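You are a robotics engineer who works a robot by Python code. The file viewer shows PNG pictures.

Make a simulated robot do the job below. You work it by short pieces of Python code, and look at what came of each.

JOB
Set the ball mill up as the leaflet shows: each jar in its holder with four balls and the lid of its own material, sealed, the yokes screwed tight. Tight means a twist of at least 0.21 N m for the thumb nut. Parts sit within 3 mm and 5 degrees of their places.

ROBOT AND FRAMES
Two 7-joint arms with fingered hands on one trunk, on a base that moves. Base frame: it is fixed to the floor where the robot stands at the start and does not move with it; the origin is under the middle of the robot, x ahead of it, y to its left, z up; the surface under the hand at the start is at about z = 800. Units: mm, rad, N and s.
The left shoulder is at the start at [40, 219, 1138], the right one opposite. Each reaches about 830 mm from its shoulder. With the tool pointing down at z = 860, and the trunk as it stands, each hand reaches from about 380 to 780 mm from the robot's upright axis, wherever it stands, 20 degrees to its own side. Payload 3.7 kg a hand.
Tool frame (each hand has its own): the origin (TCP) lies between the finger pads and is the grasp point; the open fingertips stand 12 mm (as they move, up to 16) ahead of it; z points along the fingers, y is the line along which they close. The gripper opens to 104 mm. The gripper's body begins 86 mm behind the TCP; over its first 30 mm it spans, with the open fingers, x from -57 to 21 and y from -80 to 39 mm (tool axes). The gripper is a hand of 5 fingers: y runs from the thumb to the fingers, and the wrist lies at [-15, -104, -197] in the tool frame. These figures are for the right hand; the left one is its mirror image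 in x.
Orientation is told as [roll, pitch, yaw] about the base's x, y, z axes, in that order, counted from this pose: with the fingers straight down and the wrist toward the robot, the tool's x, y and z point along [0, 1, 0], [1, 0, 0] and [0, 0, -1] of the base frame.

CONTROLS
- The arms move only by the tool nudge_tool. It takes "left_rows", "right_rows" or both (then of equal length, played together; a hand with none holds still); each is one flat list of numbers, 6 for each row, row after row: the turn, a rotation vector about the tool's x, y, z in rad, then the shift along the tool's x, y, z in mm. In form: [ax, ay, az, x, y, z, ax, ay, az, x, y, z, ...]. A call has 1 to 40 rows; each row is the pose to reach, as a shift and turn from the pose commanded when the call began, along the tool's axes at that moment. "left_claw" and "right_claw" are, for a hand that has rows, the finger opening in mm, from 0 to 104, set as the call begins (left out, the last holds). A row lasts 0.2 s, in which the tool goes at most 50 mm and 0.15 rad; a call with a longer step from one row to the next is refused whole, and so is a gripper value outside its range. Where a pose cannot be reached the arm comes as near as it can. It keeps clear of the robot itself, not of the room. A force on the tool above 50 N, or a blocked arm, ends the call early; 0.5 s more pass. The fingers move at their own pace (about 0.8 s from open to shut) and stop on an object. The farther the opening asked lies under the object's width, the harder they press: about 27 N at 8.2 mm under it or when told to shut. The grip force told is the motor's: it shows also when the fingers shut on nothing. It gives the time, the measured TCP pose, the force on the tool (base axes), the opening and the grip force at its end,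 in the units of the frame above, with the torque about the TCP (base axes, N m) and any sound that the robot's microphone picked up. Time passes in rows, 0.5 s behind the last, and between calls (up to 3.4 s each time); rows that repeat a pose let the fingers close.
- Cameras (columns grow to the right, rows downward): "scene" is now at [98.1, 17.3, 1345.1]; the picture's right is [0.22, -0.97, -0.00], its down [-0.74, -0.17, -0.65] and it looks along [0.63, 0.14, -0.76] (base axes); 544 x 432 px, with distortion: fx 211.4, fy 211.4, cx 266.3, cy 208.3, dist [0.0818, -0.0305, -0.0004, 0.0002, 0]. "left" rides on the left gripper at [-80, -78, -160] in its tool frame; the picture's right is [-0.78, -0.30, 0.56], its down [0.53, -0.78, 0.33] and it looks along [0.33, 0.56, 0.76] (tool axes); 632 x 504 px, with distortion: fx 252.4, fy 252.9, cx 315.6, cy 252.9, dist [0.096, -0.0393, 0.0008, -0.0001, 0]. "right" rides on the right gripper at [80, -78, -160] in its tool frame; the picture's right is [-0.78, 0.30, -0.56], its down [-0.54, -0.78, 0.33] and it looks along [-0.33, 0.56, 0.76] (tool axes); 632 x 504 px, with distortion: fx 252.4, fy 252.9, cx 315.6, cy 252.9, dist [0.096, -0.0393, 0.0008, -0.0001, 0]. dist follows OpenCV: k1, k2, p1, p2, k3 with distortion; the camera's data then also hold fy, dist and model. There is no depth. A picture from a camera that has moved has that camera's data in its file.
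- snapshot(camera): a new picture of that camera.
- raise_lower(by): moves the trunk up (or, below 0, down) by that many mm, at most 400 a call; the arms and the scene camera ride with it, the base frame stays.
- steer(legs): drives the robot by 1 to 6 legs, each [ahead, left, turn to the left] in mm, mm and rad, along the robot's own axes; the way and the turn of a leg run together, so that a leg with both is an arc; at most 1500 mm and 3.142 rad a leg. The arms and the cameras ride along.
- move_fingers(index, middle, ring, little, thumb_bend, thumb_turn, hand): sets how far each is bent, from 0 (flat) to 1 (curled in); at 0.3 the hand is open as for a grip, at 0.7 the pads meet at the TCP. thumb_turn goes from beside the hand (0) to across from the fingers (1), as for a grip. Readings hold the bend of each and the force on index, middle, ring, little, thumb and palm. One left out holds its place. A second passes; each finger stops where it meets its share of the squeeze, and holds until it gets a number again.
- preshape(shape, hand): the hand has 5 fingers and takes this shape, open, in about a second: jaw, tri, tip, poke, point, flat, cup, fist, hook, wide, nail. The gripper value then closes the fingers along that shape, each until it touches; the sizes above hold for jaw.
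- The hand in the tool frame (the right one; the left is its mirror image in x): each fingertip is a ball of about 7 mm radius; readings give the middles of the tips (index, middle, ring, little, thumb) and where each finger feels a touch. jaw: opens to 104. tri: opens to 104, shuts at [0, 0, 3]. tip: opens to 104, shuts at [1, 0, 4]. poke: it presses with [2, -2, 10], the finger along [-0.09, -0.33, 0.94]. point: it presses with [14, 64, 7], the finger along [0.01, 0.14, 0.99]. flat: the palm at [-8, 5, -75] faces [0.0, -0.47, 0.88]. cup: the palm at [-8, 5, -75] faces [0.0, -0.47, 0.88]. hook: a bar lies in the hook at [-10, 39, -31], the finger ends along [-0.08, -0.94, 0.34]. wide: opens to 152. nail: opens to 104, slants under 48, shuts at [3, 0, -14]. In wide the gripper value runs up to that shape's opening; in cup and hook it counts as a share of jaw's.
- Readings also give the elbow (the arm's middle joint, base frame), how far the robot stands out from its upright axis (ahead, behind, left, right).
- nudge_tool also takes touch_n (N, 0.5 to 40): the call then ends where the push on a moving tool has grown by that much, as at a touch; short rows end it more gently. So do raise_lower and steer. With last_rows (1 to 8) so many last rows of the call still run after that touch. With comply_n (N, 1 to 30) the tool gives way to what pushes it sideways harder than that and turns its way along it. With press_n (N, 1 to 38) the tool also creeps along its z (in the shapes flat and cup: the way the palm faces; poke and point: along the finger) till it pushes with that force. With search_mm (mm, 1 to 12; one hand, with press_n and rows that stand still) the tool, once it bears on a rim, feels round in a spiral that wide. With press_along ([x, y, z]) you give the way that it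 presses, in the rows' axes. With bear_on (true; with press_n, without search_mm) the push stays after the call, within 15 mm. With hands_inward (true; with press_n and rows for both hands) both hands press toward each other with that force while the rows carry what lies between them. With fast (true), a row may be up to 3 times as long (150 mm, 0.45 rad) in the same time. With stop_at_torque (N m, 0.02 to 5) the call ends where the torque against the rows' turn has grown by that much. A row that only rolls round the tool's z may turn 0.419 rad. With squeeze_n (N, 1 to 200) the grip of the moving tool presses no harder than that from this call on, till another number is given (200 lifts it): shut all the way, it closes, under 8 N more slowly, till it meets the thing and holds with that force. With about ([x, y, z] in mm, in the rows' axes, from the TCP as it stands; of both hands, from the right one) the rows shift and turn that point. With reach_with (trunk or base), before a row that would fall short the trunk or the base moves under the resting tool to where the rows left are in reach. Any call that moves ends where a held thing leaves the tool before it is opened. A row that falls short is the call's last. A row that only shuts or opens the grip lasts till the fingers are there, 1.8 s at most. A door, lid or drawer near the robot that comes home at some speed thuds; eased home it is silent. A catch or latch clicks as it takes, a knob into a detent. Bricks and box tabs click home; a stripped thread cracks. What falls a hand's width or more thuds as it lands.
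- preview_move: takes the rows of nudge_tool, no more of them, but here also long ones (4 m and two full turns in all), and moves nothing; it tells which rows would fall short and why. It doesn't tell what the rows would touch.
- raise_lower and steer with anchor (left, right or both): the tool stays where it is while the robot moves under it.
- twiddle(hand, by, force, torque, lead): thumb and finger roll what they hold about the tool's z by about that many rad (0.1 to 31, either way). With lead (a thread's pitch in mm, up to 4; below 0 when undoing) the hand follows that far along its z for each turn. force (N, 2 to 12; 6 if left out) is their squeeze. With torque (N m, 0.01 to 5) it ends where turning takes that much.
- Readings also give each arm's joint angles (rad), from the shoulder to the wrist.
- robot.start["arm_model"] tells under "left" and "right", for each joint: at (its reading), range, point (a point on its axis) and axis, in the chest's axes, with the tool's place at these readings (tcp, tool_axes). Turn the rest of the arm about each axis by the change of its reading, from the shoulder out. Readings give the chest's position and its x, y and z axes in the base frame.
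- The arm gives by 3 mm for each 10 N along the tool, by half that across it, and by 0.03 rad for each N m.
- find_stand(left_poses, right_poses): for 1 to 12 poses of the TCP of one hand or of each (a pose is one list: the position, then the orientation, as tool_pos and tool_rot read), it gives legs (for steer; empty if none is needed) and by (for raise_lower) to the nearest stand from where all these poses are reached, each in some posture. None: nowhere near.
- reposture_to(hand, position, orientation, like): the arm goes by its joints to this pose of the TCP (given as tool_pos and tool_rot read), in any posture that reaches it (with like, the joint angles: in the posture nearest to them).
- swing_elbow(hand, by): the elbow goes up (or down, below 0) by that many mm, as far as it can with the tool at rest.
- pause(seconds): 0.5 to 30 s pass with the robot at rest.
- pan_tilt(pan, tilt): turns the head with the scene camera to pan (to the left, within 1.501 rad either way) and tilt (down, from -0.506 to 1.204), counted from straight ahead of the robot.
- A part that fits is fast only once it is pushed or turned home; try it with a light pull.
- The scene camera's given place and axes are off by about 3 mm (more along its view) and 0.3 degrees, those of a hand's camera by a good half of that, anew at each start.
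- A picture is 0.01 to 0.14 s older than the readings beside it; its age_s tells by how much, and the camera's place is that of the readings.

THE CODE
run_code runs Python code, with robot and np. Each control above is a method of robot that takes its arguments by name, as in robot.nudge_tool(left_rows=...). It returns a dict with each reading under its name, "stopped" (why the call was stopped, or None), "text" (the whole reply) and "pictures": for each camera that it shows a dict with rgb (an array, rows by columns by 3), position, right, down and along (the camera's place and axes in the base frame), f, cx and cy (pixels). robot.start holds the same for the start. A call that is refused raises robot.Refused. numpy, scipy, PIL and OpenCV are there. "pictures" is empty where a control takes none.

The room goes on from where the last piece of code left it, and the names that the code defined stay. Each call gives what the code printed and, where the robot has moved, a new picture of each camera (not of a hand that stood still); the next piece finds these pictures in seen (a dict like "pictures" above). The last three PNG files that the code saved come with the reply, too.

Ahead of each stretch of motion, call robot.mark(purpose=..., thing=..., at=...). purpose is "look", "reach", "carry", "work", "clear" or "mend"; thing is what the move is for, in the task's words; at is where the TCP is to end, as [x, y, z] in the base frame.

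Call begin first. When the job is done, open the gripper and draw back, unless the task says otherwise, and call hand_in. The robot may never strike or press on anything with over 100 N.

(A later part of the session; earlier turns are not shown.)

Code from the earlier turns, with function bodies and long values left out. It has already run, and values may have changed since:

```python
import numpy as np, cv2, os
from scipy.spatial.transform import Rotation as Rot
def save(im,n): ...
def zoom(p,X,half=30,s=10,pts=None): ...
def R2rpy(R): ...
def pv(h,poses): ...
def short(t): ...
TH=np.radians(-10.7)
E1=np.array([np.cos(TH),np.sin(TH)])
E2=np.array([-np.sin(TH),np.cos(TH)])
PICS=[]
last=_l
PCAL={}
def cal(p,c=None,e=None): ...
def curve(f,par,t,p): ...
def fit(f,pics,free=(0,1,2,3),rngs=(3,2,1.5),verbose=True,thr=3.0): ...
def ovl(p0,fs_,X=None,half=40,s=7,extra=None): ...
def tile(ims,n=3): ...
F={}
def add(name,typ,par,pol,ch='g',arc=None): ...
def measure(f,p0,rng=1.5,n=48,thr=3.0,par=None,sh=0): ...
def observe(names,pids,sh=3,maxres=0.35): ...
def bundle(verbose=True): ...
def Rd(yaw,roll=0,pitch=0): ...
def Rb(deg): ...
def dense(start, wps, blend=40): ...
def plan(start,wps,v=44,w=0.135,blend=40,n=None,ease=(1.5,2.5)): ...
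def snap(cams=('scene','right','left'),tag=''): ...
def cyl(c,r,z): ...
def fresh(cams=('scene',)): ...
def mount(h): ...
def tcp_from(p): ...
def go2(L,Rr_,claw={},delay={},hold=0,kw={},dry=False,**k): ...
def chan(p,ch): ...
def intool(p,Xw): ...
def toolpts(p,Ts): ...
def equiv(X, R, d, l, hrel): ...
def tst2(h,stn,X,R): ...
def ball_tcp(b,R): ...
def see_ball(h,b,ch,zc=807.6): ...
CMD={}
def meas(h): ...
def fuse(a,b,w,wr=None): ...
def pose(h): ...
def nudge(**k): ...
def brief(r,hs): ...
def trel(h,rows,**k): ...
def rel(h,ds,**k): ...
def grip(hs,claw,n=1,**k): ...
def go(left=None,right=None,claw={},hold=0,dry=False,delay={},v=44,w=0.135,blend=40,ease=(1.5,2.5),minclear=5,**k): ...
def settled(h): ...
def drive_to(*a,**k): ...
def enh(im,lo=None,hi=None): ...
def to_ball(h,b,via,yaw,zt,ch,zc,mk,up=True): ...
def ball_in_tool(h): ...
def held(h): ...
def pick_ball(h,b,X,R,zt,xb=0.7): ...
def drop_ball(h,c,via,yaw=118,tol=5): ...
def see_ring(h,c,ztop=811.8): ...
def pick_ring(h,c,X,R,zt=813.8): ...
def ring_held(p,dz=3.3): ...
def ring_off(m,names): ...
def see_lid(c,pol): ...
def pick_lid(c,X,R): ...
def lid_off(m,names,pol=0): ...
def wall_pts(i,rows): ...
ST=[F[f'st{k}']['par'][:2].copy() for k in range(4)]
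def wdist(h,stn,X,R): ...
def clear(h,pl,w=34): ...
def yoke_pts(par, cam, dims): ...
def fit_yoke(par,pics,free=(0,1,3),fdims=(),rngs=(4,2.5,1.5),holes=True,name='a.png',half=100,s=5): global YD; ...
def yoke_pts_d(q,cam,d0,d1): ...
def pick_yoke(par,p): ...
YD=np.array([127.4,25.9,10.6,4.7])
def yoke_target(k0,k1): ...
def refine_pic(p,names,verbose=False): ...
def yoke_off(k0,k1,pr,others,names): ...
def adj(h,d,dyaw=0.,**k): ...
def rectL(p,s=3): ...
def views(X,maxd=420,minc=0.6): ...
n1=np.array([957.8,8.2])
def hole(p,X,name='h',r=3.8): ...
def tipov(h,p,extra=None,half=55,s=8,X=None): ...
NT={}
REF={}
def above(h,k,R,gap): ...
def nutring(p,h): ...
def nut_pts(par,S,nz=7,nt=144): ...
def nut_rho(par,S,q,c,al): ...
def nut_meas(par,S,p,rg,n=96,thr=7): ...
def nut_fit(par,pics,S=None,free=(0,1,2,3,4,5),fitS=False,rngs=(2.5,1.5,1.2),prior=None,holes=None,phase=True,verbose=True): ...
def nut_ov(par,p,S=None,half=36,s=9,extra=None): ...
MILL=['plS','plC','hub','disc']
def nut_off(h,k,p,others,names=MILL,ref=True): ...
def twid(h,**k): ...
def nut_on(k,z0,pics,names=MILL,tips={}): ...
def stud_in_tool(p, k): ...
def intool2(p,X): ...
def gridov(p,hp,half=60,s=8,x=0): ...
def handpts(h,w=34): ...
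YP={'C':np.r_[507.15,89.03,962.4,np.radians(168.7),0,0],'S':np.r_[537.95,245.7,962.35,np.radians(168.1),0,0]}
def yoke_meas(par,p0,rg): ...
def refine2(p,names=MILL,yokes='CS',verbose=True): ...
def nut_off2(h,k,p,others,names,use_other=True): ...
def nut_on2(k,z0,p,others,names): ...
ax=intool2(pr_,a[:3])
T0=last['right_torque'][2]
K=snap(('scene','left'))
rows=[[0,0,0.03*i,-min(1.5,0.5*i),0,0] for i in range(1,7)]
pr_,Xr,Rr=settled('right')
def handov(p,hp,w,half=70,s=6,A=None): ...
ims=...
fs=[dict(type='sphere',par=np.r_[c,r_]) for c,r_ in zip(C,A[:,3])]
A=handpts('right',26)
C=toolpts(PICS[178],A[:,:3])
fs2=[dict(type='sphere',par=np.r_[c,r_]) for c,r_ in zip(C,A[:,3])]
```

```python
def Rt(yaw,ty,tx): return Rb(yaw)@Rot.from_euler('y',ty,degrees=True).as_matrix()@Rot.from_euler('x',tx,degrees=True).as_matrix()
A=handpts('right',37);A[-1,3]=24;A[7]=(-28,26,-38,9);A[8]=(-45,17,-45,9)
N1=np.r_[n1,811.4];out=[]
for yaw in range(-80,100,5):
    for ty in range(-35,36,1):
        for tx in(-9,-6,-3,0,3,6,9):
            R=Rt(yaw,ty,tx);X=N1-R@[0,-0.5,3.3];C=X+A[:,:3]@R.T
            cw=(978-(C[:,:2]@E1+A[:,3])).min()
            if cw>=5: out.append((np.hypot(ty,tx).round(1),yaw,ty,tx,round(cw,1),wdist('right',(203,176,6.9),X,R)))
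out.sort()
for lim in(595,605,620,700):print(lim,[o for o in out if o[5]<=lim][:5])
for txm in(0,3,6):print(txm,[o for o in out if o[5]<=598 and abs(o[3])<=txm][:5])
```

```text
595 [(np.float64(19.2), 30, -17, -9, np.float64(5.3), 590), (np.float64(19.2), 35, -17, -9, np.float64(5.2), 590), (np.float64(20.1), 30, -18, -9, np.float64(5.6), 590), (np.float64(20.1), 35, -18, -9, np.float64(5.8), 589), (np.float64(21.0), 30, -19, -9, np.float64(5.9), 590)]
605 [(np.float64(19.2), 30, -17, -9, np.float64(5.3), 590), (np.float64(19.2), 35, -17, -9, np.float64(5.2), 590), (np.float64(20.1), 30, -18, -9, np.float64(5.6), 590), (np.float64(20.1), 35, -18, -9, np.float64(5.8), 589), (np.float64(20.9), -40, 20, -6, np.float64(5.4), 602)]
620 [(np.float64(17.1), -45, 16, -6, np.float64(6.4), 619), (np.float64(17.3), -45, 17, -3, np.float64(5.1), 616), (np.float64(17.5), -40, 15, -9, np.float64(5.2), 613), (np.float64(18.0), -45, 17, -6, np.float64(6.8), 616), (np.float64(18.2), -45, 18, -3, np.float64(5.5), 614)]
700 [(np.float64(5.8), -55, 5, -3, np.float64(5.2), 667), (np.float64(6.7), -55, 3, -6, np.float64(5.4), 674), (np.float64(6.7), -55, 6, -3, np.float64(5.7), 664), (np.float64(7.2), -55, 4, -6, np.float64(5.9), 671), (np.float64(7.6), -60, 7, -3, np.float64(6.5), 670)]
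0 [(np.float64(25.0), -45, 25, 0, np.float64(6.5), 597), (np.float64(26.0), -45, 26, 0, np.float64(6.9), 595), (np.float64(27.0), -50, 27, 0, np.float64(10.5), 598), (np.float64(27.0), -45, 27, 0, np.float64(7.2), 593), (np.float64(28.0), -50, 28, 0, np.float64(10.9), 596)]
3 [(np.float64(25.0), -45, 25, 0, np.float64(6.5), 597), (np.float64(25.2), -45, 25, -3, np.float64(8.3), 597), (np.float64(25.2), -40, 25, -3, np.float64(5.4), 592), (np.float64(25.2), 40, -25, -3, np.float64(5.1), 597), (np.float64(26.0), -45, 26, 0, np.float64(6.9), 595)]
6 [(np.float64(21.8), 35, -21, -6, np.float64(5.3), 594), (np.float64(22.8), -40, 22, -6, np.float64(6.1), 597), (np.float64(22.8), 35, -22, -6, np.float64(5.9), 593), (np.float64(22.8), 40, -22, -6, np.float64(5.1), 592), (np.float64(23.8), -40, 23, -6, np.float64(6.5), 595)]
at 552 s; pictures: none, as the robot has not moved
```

```python
def handpts(h,w=34):
    o=w/2+7
    A=np.array([(0,o,3,7.5),(2,o*0.85+11,-9,8),(4,w*0.42+24.5,-28,10),(-9,30,-36,10),(9,28,-70,14),(-15,28,-70,14),(-45,20,-70,14),(-28,26,-38,9),(-45,17,-45,9),(-26,-6,-55,9),(-37,-8,-62,9),
      (0,-o,3,8),(0,-o/2-25,-25,11),(3,-45,-70,21),(-15,-20,-110,42),(-15,-65,-150,38),(-15,-104,-197,45),(85,-86,-171,26)],float)
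    if h=='left':A[:,0]*=-1
    return A
RN=Rt(-45,25,-3);XN=N1-RN@[0,-0.5,3.3];print(XN,R2rpy(RN))
t=pv('right',[(XN+[0,0,150],RN),(XN,RN)])['text'];print(t[:600])
X,R=pose('right')
wr=[(X+[0,0,44],R,12),(np.r_[(ST[2]+ST[3])/2+110*E1-50*E2,1035.],Rt(55,6,0),60),(np.r_[XN[:2]-70*E1-10*E2,960.],Rt(-25,22,-3),80),(XN+[0,0,40]-8*np.r_[E1,0],RN)]
pl=go(right=wr,claw={'right':39},dry=True,ease=(2.5,3));
for X_,R_ in pl['right'][::2]:print(X_.round(),R2rpy(R_))
```

```text
[956.82   7.14 814.41] [ 0.44 -0.05 -0.99]
every row is in reach
right fingertips at the last pose, as now bent (base frame): [[972.0, -7.0, 814.0], [932.0, -7.0, 866.0], [916.0, -15.0, 864.0], [904.0, -21.0, 863.0], [953.0, 24.0, 813.0]]
rows 24 {'right': {'leaf': (145, 23, 17), 'wall': (15, 23, 2), 'post': (15, 0, 0), 'mill': (96, 0, 11), 'wrist': (239, 585)}} every row is in reach
[456.  97. 985.] [0.   0.   1.63]
[ 476.   87. 1023.] [ 0.01 -0.    1.52]
[ 521.   64. 1027.] [ 0.05 -0.01  1.26]
[ 566.   41. 1031.] [ 0.08 -0.01  1.  ]
[ 614.   24. 1029.] [ 0.11 -0.01  0.74]
[ 664.   17. 1020.] [ 0.15 -0.04  0.49]
[ 715.   16. 1006.] [ 0.2  -0.07  0.23]
[765.  14. 993.] [ 0.26 -0.08 -0.03]
[815.  13. 979.] [ 0.31 -0.08 -0.29]
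[862.  11. 958.] [ 0.37 -0.06 -0.55]
[915.  10. 909.] [ 0.41 -0.05 -0.81]
[945.   9. 861.] [ 0.43 -0.05 -0.97]
at 552 s; pictures: scene
```

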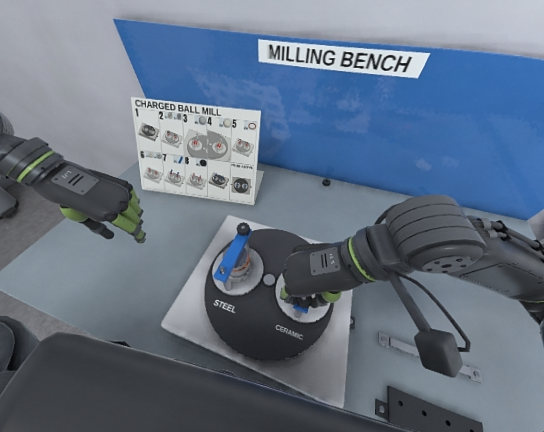

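```python
robot.mark(purpose='clear',thing='thumb nut for the ceramic yoke, near stud',at=[457,97,1020])
grip(['right'],42)
CMD.pop('right',None);X,R=pose('right')
wr=[(X+[1,0,44],R,12),(np.r_[X[:2]+55*E1-10*E2,1030.],Rb(93),30),(np.r_[(ST[2]+ST[3])/2+130*E1-40*E2,1035.],Rt(50,6,0),60),(np.r_[XN[:2]-70*E1-10*E2,960.],Rt(-25,22,-3),80),(XN+[0,0,40]-8*np.r_[E1,0],RN)]
robot.mark(purpose='reach',thing='last thumb nut',at=[float(v) for v in XN])
go(right=wr,claw={'right':39},ease=(2.5,3))
pr_,Xr,Rr=settled('right');K=snap(('scene','left'))
a,_=nut_fit(np.r_[n1,817.5,0,0,0],[pr_],free=(0,1,5),rngs=(4,2.5,1.5,1.2));print(a[:2]@E1,intool(pr_,a[:3]-[0,0,6.1]),Xr)
W=np.array([977.5*np.r_[E1,0]+l*np.r_[E2,0]+[0,0,800.5] for l in np.arange(-100,400,10)])
save(tile([nut_ov(a,pr_,half=50,s=10),zoom(cal(pr_),(316,252),250,2,W)],2),'a.png')
```

```text
t=554.5 | right [452.8, 98.0, 975.6] [0.011, 0.006, 1.654] F[-0.8, 0.2, 0.8] T[-0.01, 0.01, 0.02] w=43.2 g=0.1 ff=[0.0, 0.1, 0.0, 0.1, 0.1, 0.1] 
rows 24 {'right': {'leaf': (145, 23, 17), 'wall': (15, 23, 2), 'post': (15, 0, 11), 'mill': (95, 0, 11), 'wrist': (241, 585)}} 
t=560.4 | right [953.8, -4.1, 859.7] [0.449, -0.05, -1.029] F[-0.5, -0.1, 0.0] T[0.03, -0.01, 0.03] w=40.7 g=0.1 ff=[0.0, 0.0, 0.1, 0.1, 0.0, 0.0] 
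pics {'scene': 196, 'left': 197}
nut [958.05  10.02 817.5 ] tilt [0. 0.] ph 5.235763536128526  [(195, 76, np.float64(0.21))] 1
939.5284832259139 [-10.71 -12.43  49.07] [953.41  -4.4  860.48]
at 560 s; pictures: scene, right, a.png
```

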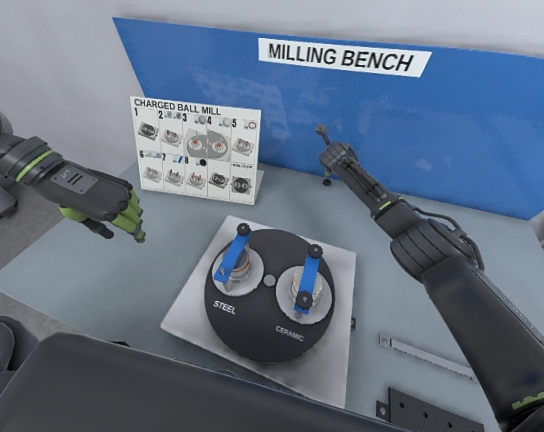

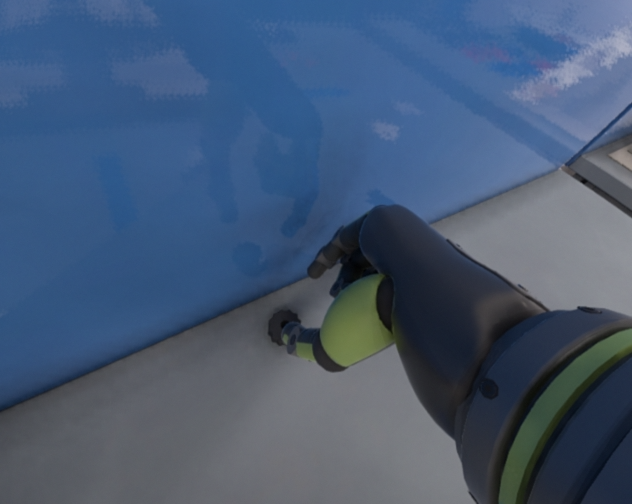

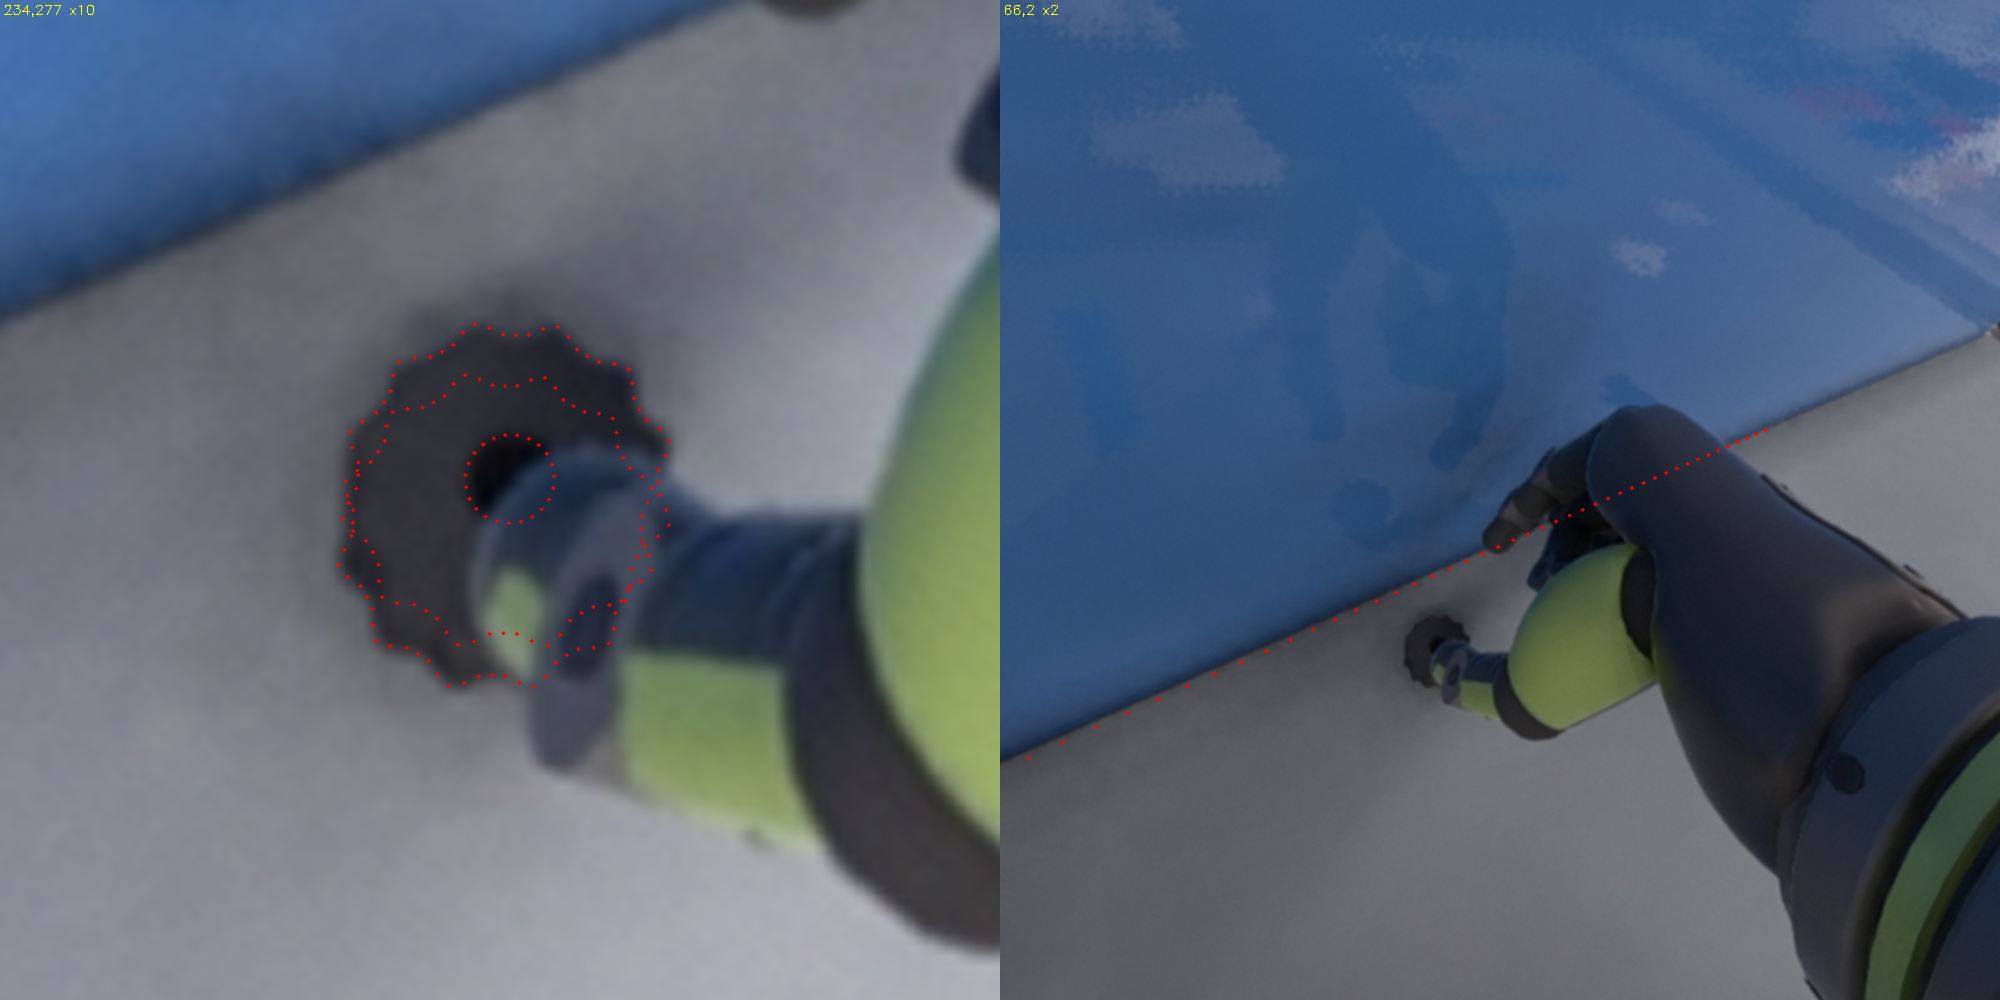

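```python
X,R=pose('right');Xp,Rp=tcp_from(pr_)
D=(a[:3]-[0,0,6.1])-(Xp+Rp@[0.2,-0.5,3.3]);print(D);D=D*[0.96,0.96,0.97]
ds=[[D[0]*u,D[1]*u,D[2]*w_] for u,w_ in((.22,.09),(.47,.19),(.72,.29),(.9,.4),(1,.51),(1,.62),(1,.73),(1,.84),(1,.93),(1,1))]
print(clear('right',[(X+d,R) for d in ds],40),pv('right',[(X+d,R) for d in ds])['text'].split('\n')[0])
r=rel('right',ds,touch_n=3.5)
pr_,Xr,Rr=settled('right')
ft=np.array(last['right_fingertips']);pr_['tips']=[ft[0],ft[4]]
a,_=nut_fit(np.r_[a[:2],817.5,0,0,0],[pr_],free=(0,1,5),rngs=(4,2.5,1.5,1.2));print(intool(pr_,a[:3]-[0,0,6.1]),ft[[0,4]],toolpts(pr_,ft[[0,4]]))
save(enh(tipov('right',pr_,[cyl(a,13.5,817.5),cyl(a,13.5,805.3)])),'a.png')
```

```text
[  3.61  13.41 -46.51]
{'leaf': (141, 9, 17), 'wall': (8, 9, 2), 'post': (210, 9, 16), 'mill': (134, 9, 16), 'wrist': (586, 601)} every row is in reach
t=562.9 | right [959.5, 8.7, 816.3] [0.451, -0.054, -1.027] F[0.1, 1.0, -0.5] T[0.0, -0.02, -0.02] w=40.7 g=0.0 ff=[0.0, 0.0, 0.0, 0.0, 0.0, 0.0] 
nut [956.44  10.21 817.5 ] tilt [0. 0.] ph 5.59202667360978  [(198, 63, np.float64(0.21))] 1
[-0.89 -2.25  4.56] [[  0.   27.2   4.2]
 [  0.2 -26.9   3.1]] [[972.12 -14.64 813.65]
 [944.    31.56 811.89]]
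at 563 s; pictures: scene, right, a.png
```

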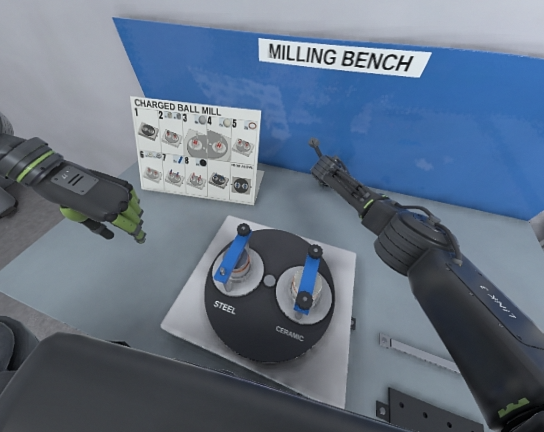

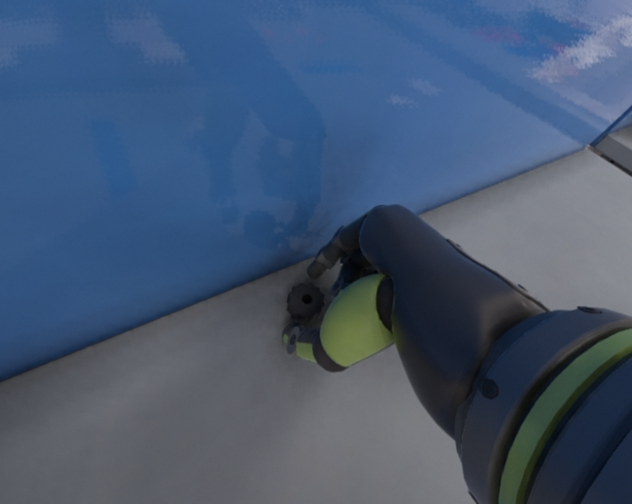

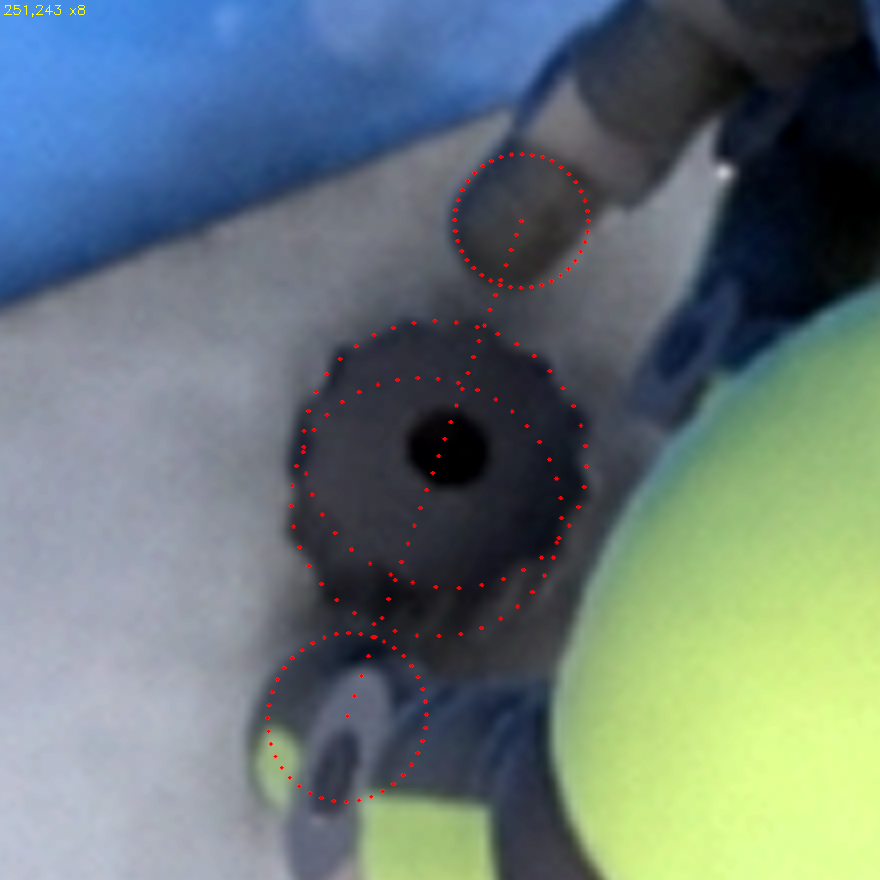

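```python
trel('right',[[-0.7,-0.9,0.9]]*7,right_claw=0.,squeeze_n=9)
pr_,Xr,Rr=settled('right');K=snap(('scene','left'))
ft=np.array(last['right_fingertips']);pr_['tips']=[ft[0],ft[4]]
a,_=nut_fit(np.r_[a[:2],817.5,0,0,0],[pr_],free=(0,1,3,4,5),rngs=(4,2.5,1.5,1.2));print(intool(pr_,a[:3]-[0,0,6.1]),ft[[0,4]],last['right_touch'],toolpts(pr_,ft[[0,4]]))
NT['right']=intool(pr_,a[:3]);REF['right']=pr_;AX=tcp_from(pr_)[1].T@[0,0,1.]
save(nut_ov(a,pr_,half=40,s=10),'a.png')
```

```text
t=564.8 | right [957.7, 9.4, 816.0] [0.451, -0.05, -1.028] F[0.1, 0.5, 0.6] T[0.05, 0.0, 0.02] w=26.9 g=9.0 ff=[7.1, 0.0, 0.0, 0.0, 7.1, 0.0] 
pics {'scene': 200, 'left': 201}
nut [957.75   8.39 817.5 ] tilt [ 1.95 -3.14] ph 3.681698372429721  [(199, 58, np.float64(0.21))] 1
[-0.1 -0.7  3.1] [[  1.2  19.9   3.1]
 [ -0.4 -19.2   3.3]] [[0.1, 15.3, 2.9], None, None, None, [0.8, -13.3, 3.2]] [[969.37  -8.58 813.04]
 [948.04  24.1  810.13]]
at 565 s; pictures: scene, right, a.png
```

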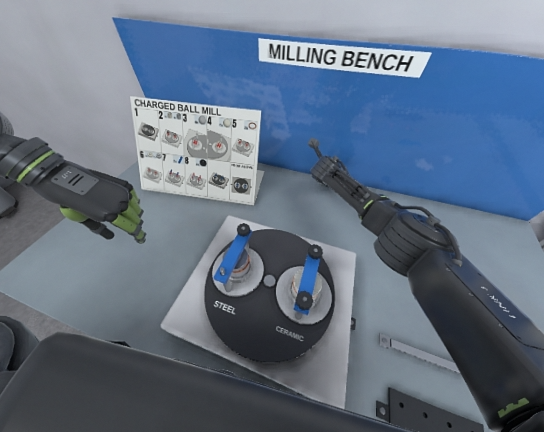

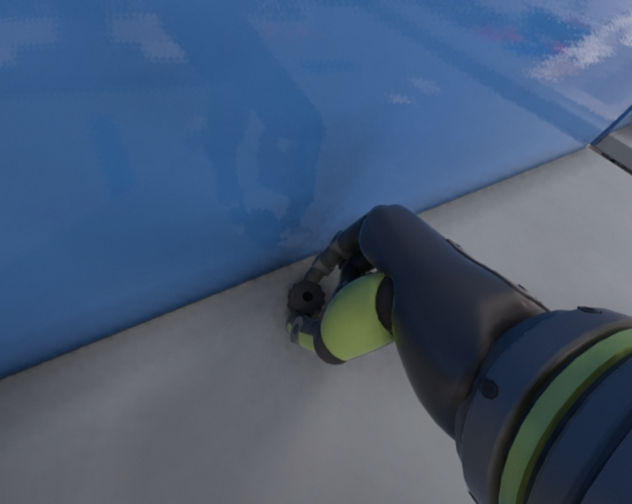

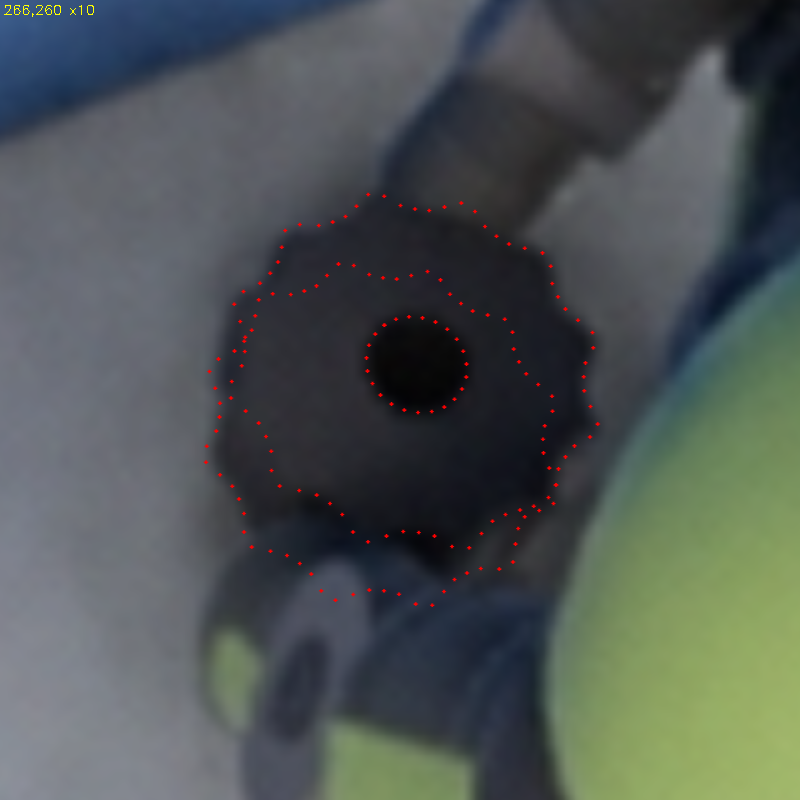

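```python
Xr,Rr=pose('right');print(Xr,R2rpy(Rr))
Rz=lambda deg:Rot.from_euler('z',deg,degrees=True).as_matrix()
y0=np.degrees(R2rpy(Rr)[2]-TH);print(y0)
Ry=lambda y:Rz(y-y0)@Rr
Rr_=Ry(115);Ar=np.r_[ST[1],980.2+5]-Rr_@(NT['right']-17*AX);print(Ar)
wr=[(Xr+[0,0,28]-10*np.r_[E1,0],Rr,22),(np.r_[Xr[:2]-110*E1-5*E2,965.],Ry(-15),80),(np.r_[Ar[:2]+130*E1-90*E2,1045.],Ry(70),80),(Ar+[5,-3,28],Rr_,20),(Ar,Rr_)]
pl=go(right=wr,dry=True,ease=(2.5,3.5))
for X_,R_ in pl['right'][::2]:print(X_.round(),R2rpy(R_))
```

```text
[957.13   8.5  814.85] [ 0.45 -0.05 -1.03]
-48.21177460338604
[490.46 255.78 998.97]
rows 26 {'right': {'leaf': (141, 0, 17), 'wall': (14, 0, 2), 'post': (15, 25, 11), 'mill': (109, 25, 11), 'wrist': (385, 596)}} every row is in reach
[954.   9. 823.] [ 0.45 -0.05 -1.03]
[923.  14. 873.] [ 0.45 -0.05 -0.88]
[878.  21. 926.] [ 0.45 -0.05 -0.62]
[830.  35. 964.] [ 0.45 -0.05 -0.36]
[788.  53. 984.] [ 0.45 -0.05 -0.1 ]
[746.  73. 998.] [ 0.45 -0.05  0.16]
[ 703.   94. 1012.] [ 0.45 -0.05  0.42]
[ 661.  115. 1026.] [ 0.45 -0.05  0.69]
[ 619.  139. 1035.] [ 0.45 -0.05  0.95]
[ 579.  169. 1039.] [ 0.45 -0.05  1.21]
[ 543.  203. 1035.] [ 0.45 -0.05  1.47]
[ 509.  239. 1029.] [ 0.45 -0.05  1.73]
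[ 492.  255. 1005.] [ 0.45 -0.05  1.82]
at 565 s; pictures: scene
```

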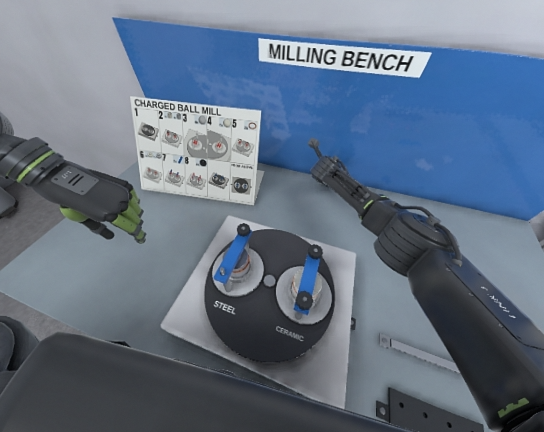

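```python
robot.mark(purpose='carry',thing='thumb nut for the steel yoke, near stud',at=[float(v) for v in Ar])
go(right=wr,ease=(2.5,3.5))
pr_,Xr,Rr=settled('right');K=snap(('scene','left'))
res,a=nut_off2('right',1,pr_,[K['left'],K['scene']],MILL+['top2','top0','top3'])
```

```text
rows 26 {'right': {'leaf': (141, 0, 17), 'wall': (14, 0, 2), 'post': (15, 25, 11), 'mill': (109, 25, 11), 'wrist': (385, 596)}} 
t=570.4 | right [490.1, 255.1, 1000.2] [0.449, -0.053, 1.823] F[-0.6, -0.1, -0.6] T[-0.03, -0.01, 0.02] w=26.9 g=8.9 ff=[6.9, 0.1, 0.0, 0.0, 6.9, 0.0] 
pics {'scene': 203, 'left': 204}
right [ 4.55  0.22  0.4   3.65  0.42 -3.99] [('hub', 48, 0.12), ('top0', 47, 0.3)] [(49, 0.21)]
left [  0.18  16.66  38.59 -19.34  -1.44   0.53] [('plS', 18, 0.74), ('top2', 16, 0.16), ('top0', 26, 0.23), ('top3', 48, 0.21)] [(65, 0.08), (72, 0.11)]
scene [-3.38  4.06 -0.39 -1.75 -1.67  0.83] [('plS', 33, 0.1), ('plC', 42, 0.09), ('hub', 48, 0.21), ('disc', 40, 0.09), ('top2', 48, 0.1), ('top0', 26, 0.3), ('top3', 48, 0.49)] [(70, 0.1), (47, 0.32)]
nut [ 490.4   255.34 1002.25] tilt [-0.76  0.5 ] ph 16.034119599202782  [(202, 64, np.float64(0.19))] 1
   bottom [490.25 255.11 985.25] gap 5.0481436673920825 stud-bottom [-0.89 -0.19] stud-top [-1.04 -0.41]
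nut [ 490.14  256.41 1000.17] tilt [-2.44 -0.11] ph 16.15190499685756  [(202, 64, np.float64(0.21)), (204, 46, np.float64(0.38)), (203, 91, np.float64(0.27))] 1
   bottom [490.17 255.69 983.18] gap 2.981232792425203 stud-bottom [-0.81 -0.77] stud-top [-0.78 -1.49]
at 570 s; pictures: scene, right, a.png
```

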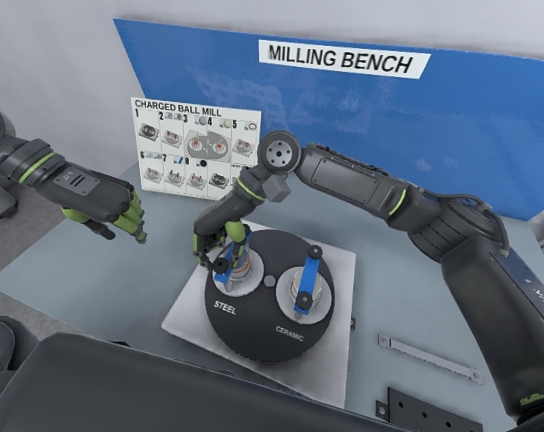

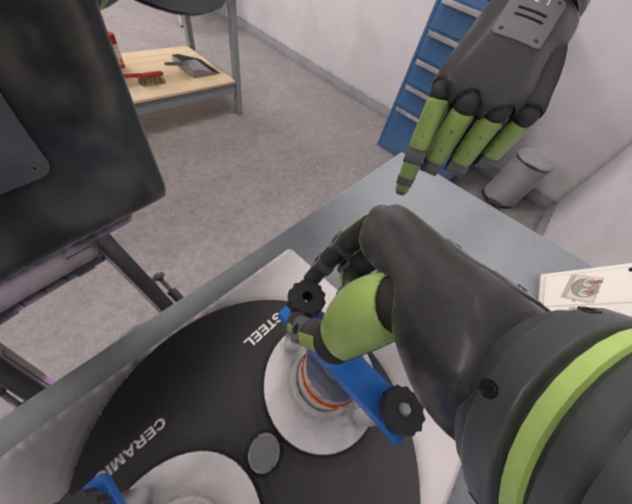

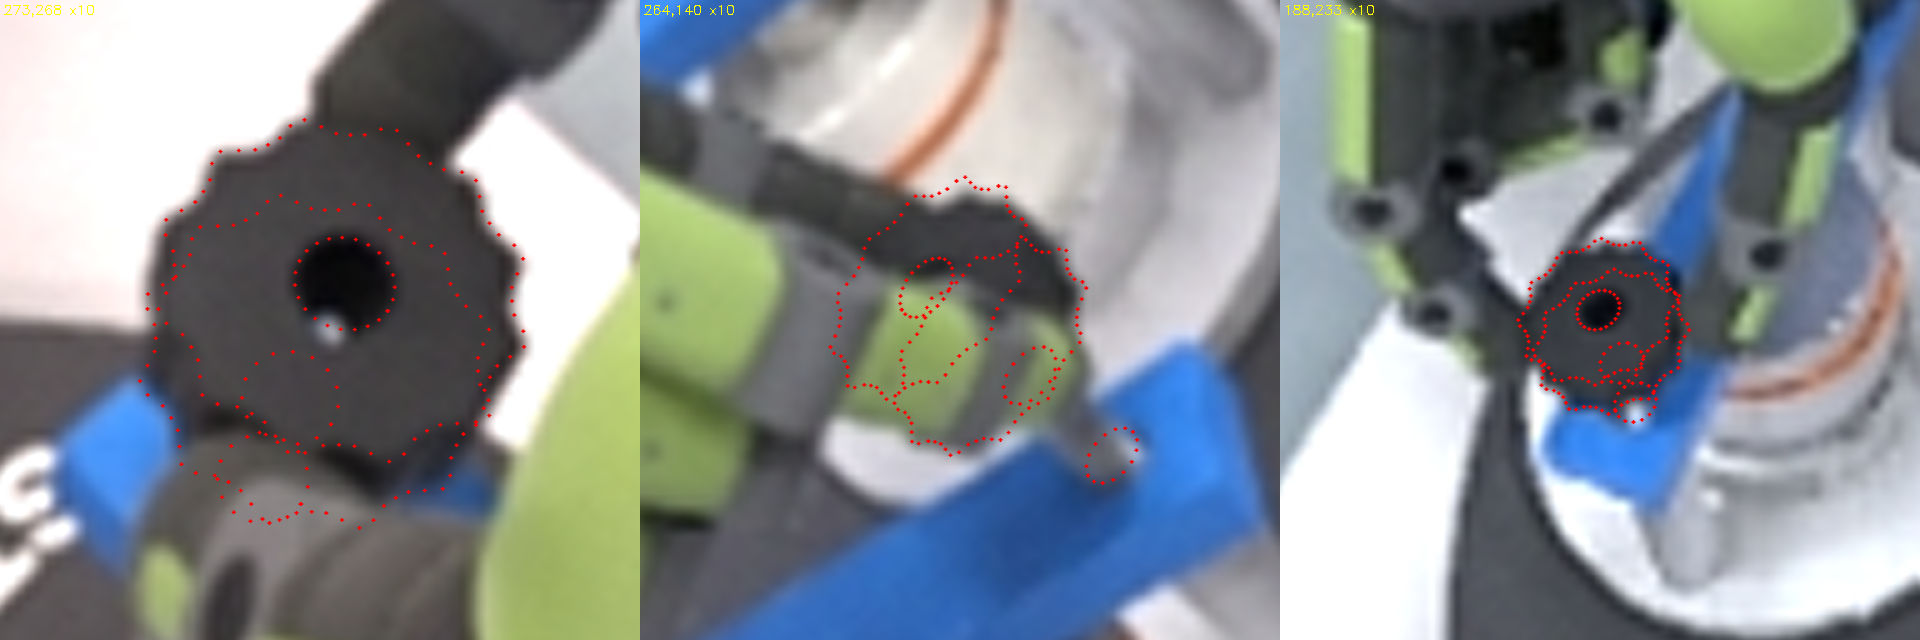

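```python
for q in(pr_,K['scene'],K['left']):PCAL[q['id']]=np.zeros(6)
F['plSb']=dict(F['plS'],arc=None)
o,a,ims=nut_off('right',1,pr_,[K['scene']])
print('scene only')
a2,_=nut_fit(a,[K['scene']],free=(0,1,5),holes=[K['scene']]);print(ST[1]-a2[:2])
t=np.linspace(0,6.28,40)
ex=np.vstack([curve(F[n],F[n]['par'],t,cal(pr_)) for n in('plS','hub','disc','top0')]+[yoke_pts(YP['S'],cal(pr_)['position'],YD)[0]])
save(zoom(cal(pr_),(330,380),120,5,ex),'b.png')
save(tile(ims,2),'a.png')
```

```text
right [ 0.79  1.01 -0.39  2.09 -0.46  0.53] [('hub', 48, np.float64(0.11))]
scene [-0.03  0.22  0.25  0.39 -0.04  0.53] [('plS', 37, np.float64(0.1)), ('plC', 42, np.float64(0.1)), ('hub', 48, np.float64(0.22)), ('disc', 42, np.float64(0.08))]
nut [ 489.61  254.82 1002.21] tilt [-0.44  0.49] ph 16.49904253505398  [(202, 63, np.float64(0.19)), (203, 89, np.float64(0.2))] 1
right pred top [ 489.79  254.82 1002.29] bottom [489.47 254.69 985.21] gap 5.013638518405173 stud-bottom [-0.11  0.24] stud-top [-0.25  0.1 ] tcp [490.07 256.12 999.3 ]
scene only
nut [ 489.62  254.8  1002.21] tilt [-0.44  0.49] ph 15.37673637352083  [(203, 90, np.float64(0.2))] 1
[-0.26  0.12]
at 570 s; pictures: b.png, a.png
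```

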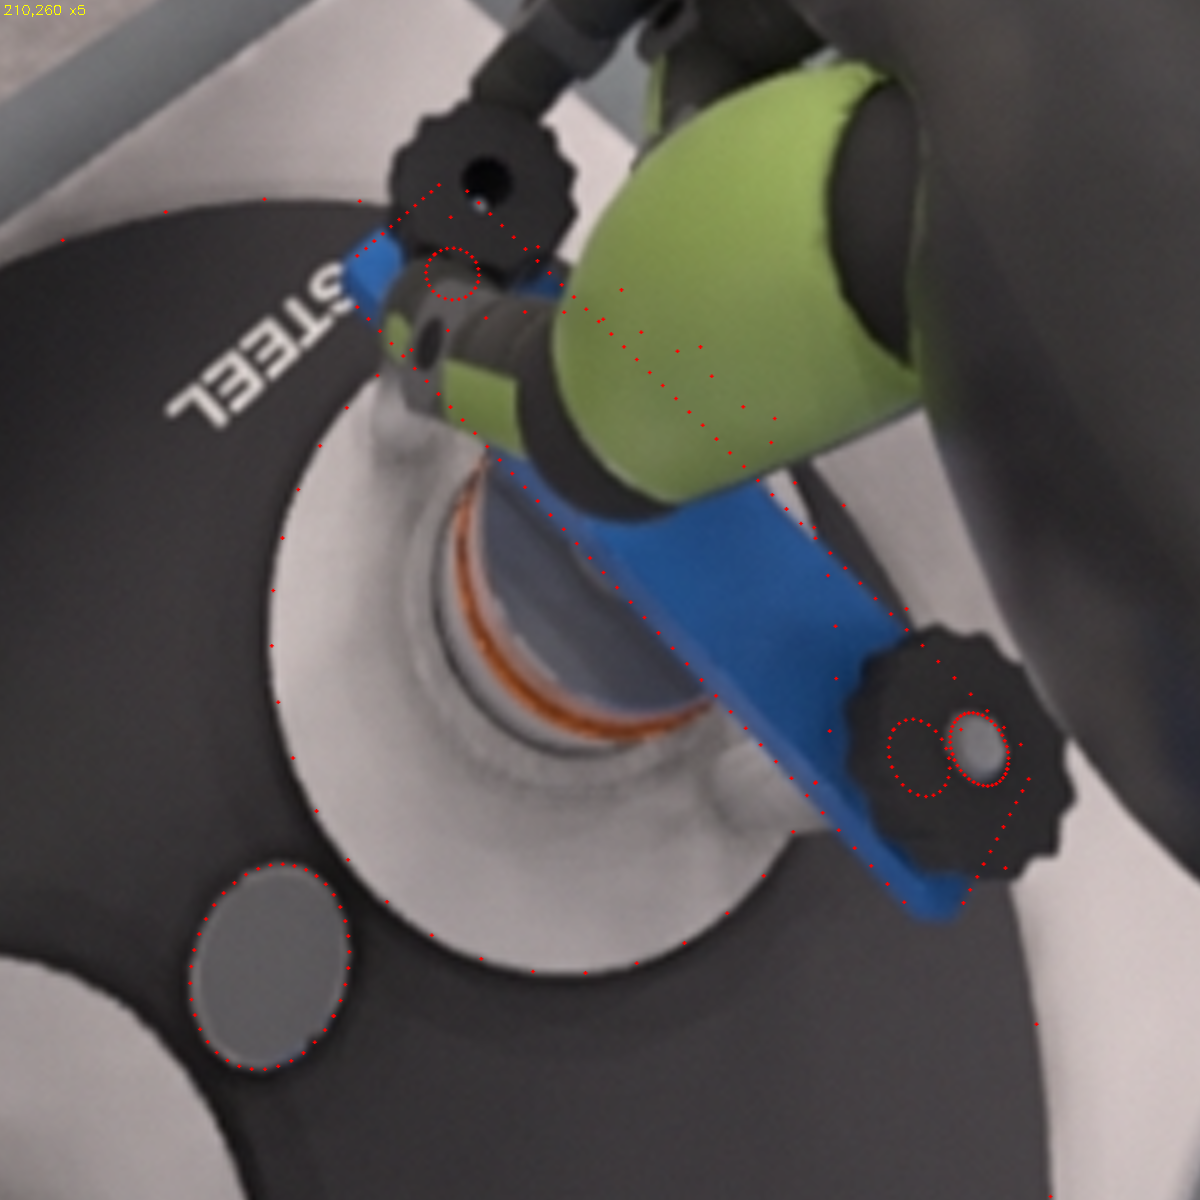

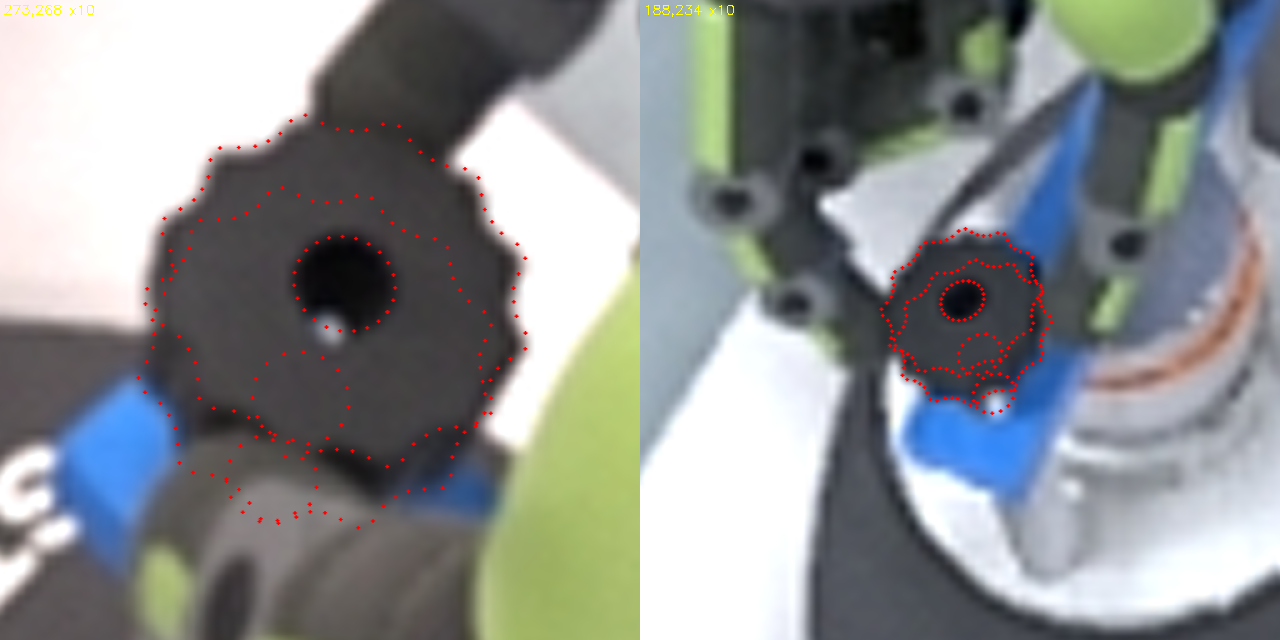

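```python
r=rel('right',[[-0.3,0,-k] for k in(1.5,3,4,5,6,7.5,9.5,11.5,13.5,15,16,17,18,19,20,21)],touch_n=2.5)
pr_,Xr,Rr=settled('right');K=snap(('scene','left'))
o,a,ims=nut_off('right',1,pr_,[K['scene']]);save(tile(ims,2),'a.png')
```

```text
t=573.5 STOP[stopped in row 13 (right hand): the force on the tool changed by as much as was asked; the commanded pose now ] | right [490.0, 254.0, 982.8] [0.451, -0.051, 1.823] F[-1.1, -0.8, 0.1] T[-0.04, 0.03, -0.02] w=27.2 g=9.3 ff=[7.4, 0.1, 0.0, 0.0, 7.6, 0.0] 
pics {'scene': 206, 'left': 207}
right [ 2.37  0.05  0.4  -0.17 -1.04  0.52] [('hub', 48, np.float64(0.19))]
scene [-0.05  0.09  0.06  0.24  0.01  0.03] [('plS', 36, np.float64(0.07)), ('plC', 43, np.float64(0.07)), ('hub', 48, np.float64(0.18)), ('disc', 41, np.float64(0.07))]
nut [489.15 254.65 986.28] tilt [-3.29 -0.23] ph 15.919865302689976  [(205, 48, np.float64(0.2)), (206, 74, np.float64(0.26))] 1
right pred top [489.63 254.48 986.77] bottom [489.22 253.68 969.31] gap -10.894785009183693 stud-bottom [0.14 1.25] stud-top [0.21 0.27] tcp [489.83 254.66 983.46]
at 574 s; pictures: scene, right, a.png
```

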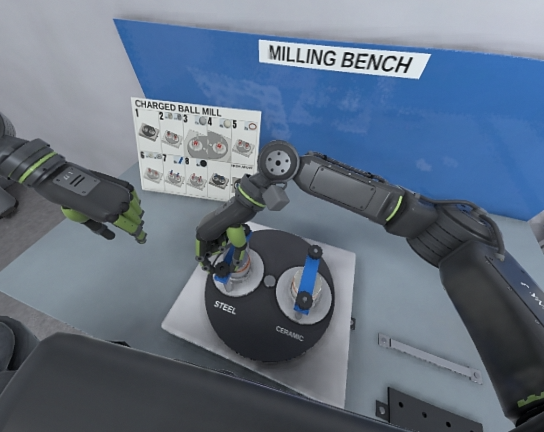

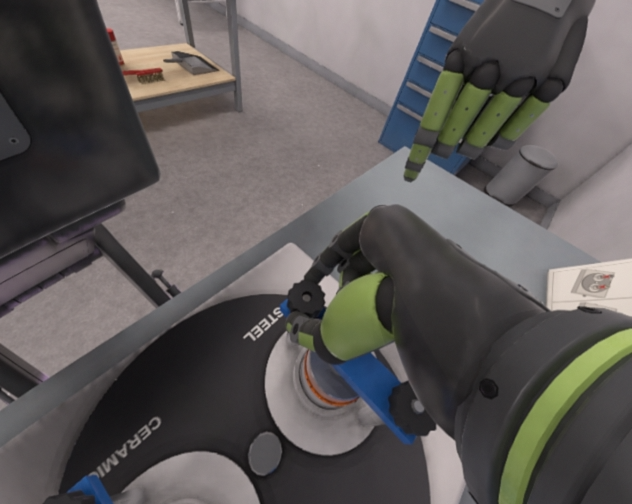

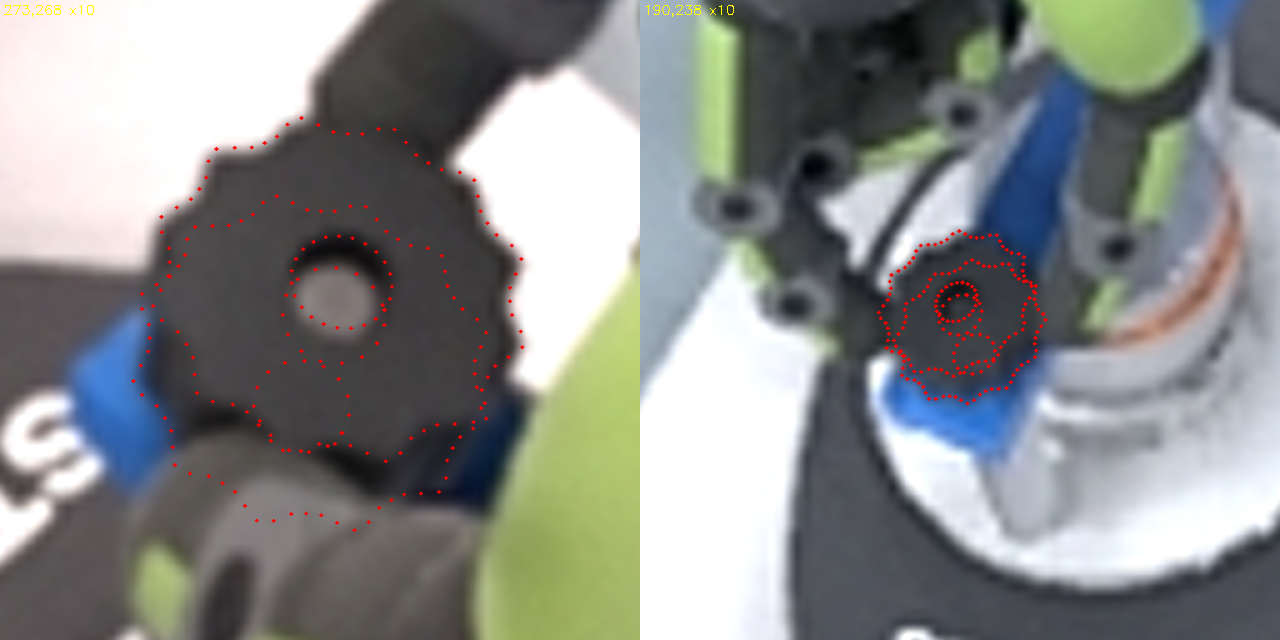

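```python
robot.mark(purpose='work',thing='thumb nut for the steel yoke, near stud',at=[489.4,255,977])
grip(['right'],38)
Rr_=Rb(120);tgt=np.r_[ST[1],982.8]-Rr_@np.array([0.3,-0.6,0])
go(right=[(tgt,Rr_)],minclear=-30)
pr_,Xr,Rr=settled('right');K=snap(('scene','left'))
refine_pic(pr_,MILL,True);refine_pic(K['scene'],MILL)
ft=np.array(last['right_fingertips']);pr_['tips']=[ft[0],ft[4]]
a,_=nut_fit(np.r_[ST[1],985,0,0,0],[pr_,K['scene']],prior=lambda a:np.r_[(a[:2]-ST[1])/0.7,a[3:5]/0.08],holes=[],rngs=(3.5,2,1.5,1.2));print(intool2(pr_,a[:3]),ft[[0,4]])
save(tile([nut_ov(a,o,half=32,s=10) for o in(pr_,K['scene'],K['left'])],3),'a.png')
```

```text
t=574.8 | right [490.7, 254.2, 983.0] [0.45, -0.052, 1.821] F[-0.9, 0.6, 0.2] T[0.02, 0.03, 0.0] w=38.6 g=0.2 ff=[0.0, 0.1, 0.0, 0.0, 0.0, 0.0] 
rows 6 {'right': {'leaf': (312, 0, 16), 'wall': (365, 0, 16), 'post': (14, 5, 11), 'mill': (93, 0, 11), 'wrist': (376, 435)}} 
t=576.5 | right [489.6, 256.9, 983.0] [0.001, 0.001, 1.908] F[0.6, 0.0, 0.1] T[-0.01, 0.02, 0.04] w=39.6 g=0.0 ff=[0.0, 0.0, 0.0, 0.1, 0.0, 0.0] 
pics {'scene': 209, 'left': 210}
right [ 1.51 -0.76  0.14 -0.52 -1.    0.24] [('hub', 48, np.float64(0.17))]
nut [489.3  254.8  984.98] tilt [-2.15  0.56] ph 15.402744482811496  [(208, 65, np.float64(0.12)), (209, 69, np.float64(0.19))] 0
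[ 1.25 -1.78 -2.08] [[  1.3  25.2   3.8]
 [  0.  -27.5   3.2]]
at 576 s; pictures: scene, right, a.png
```

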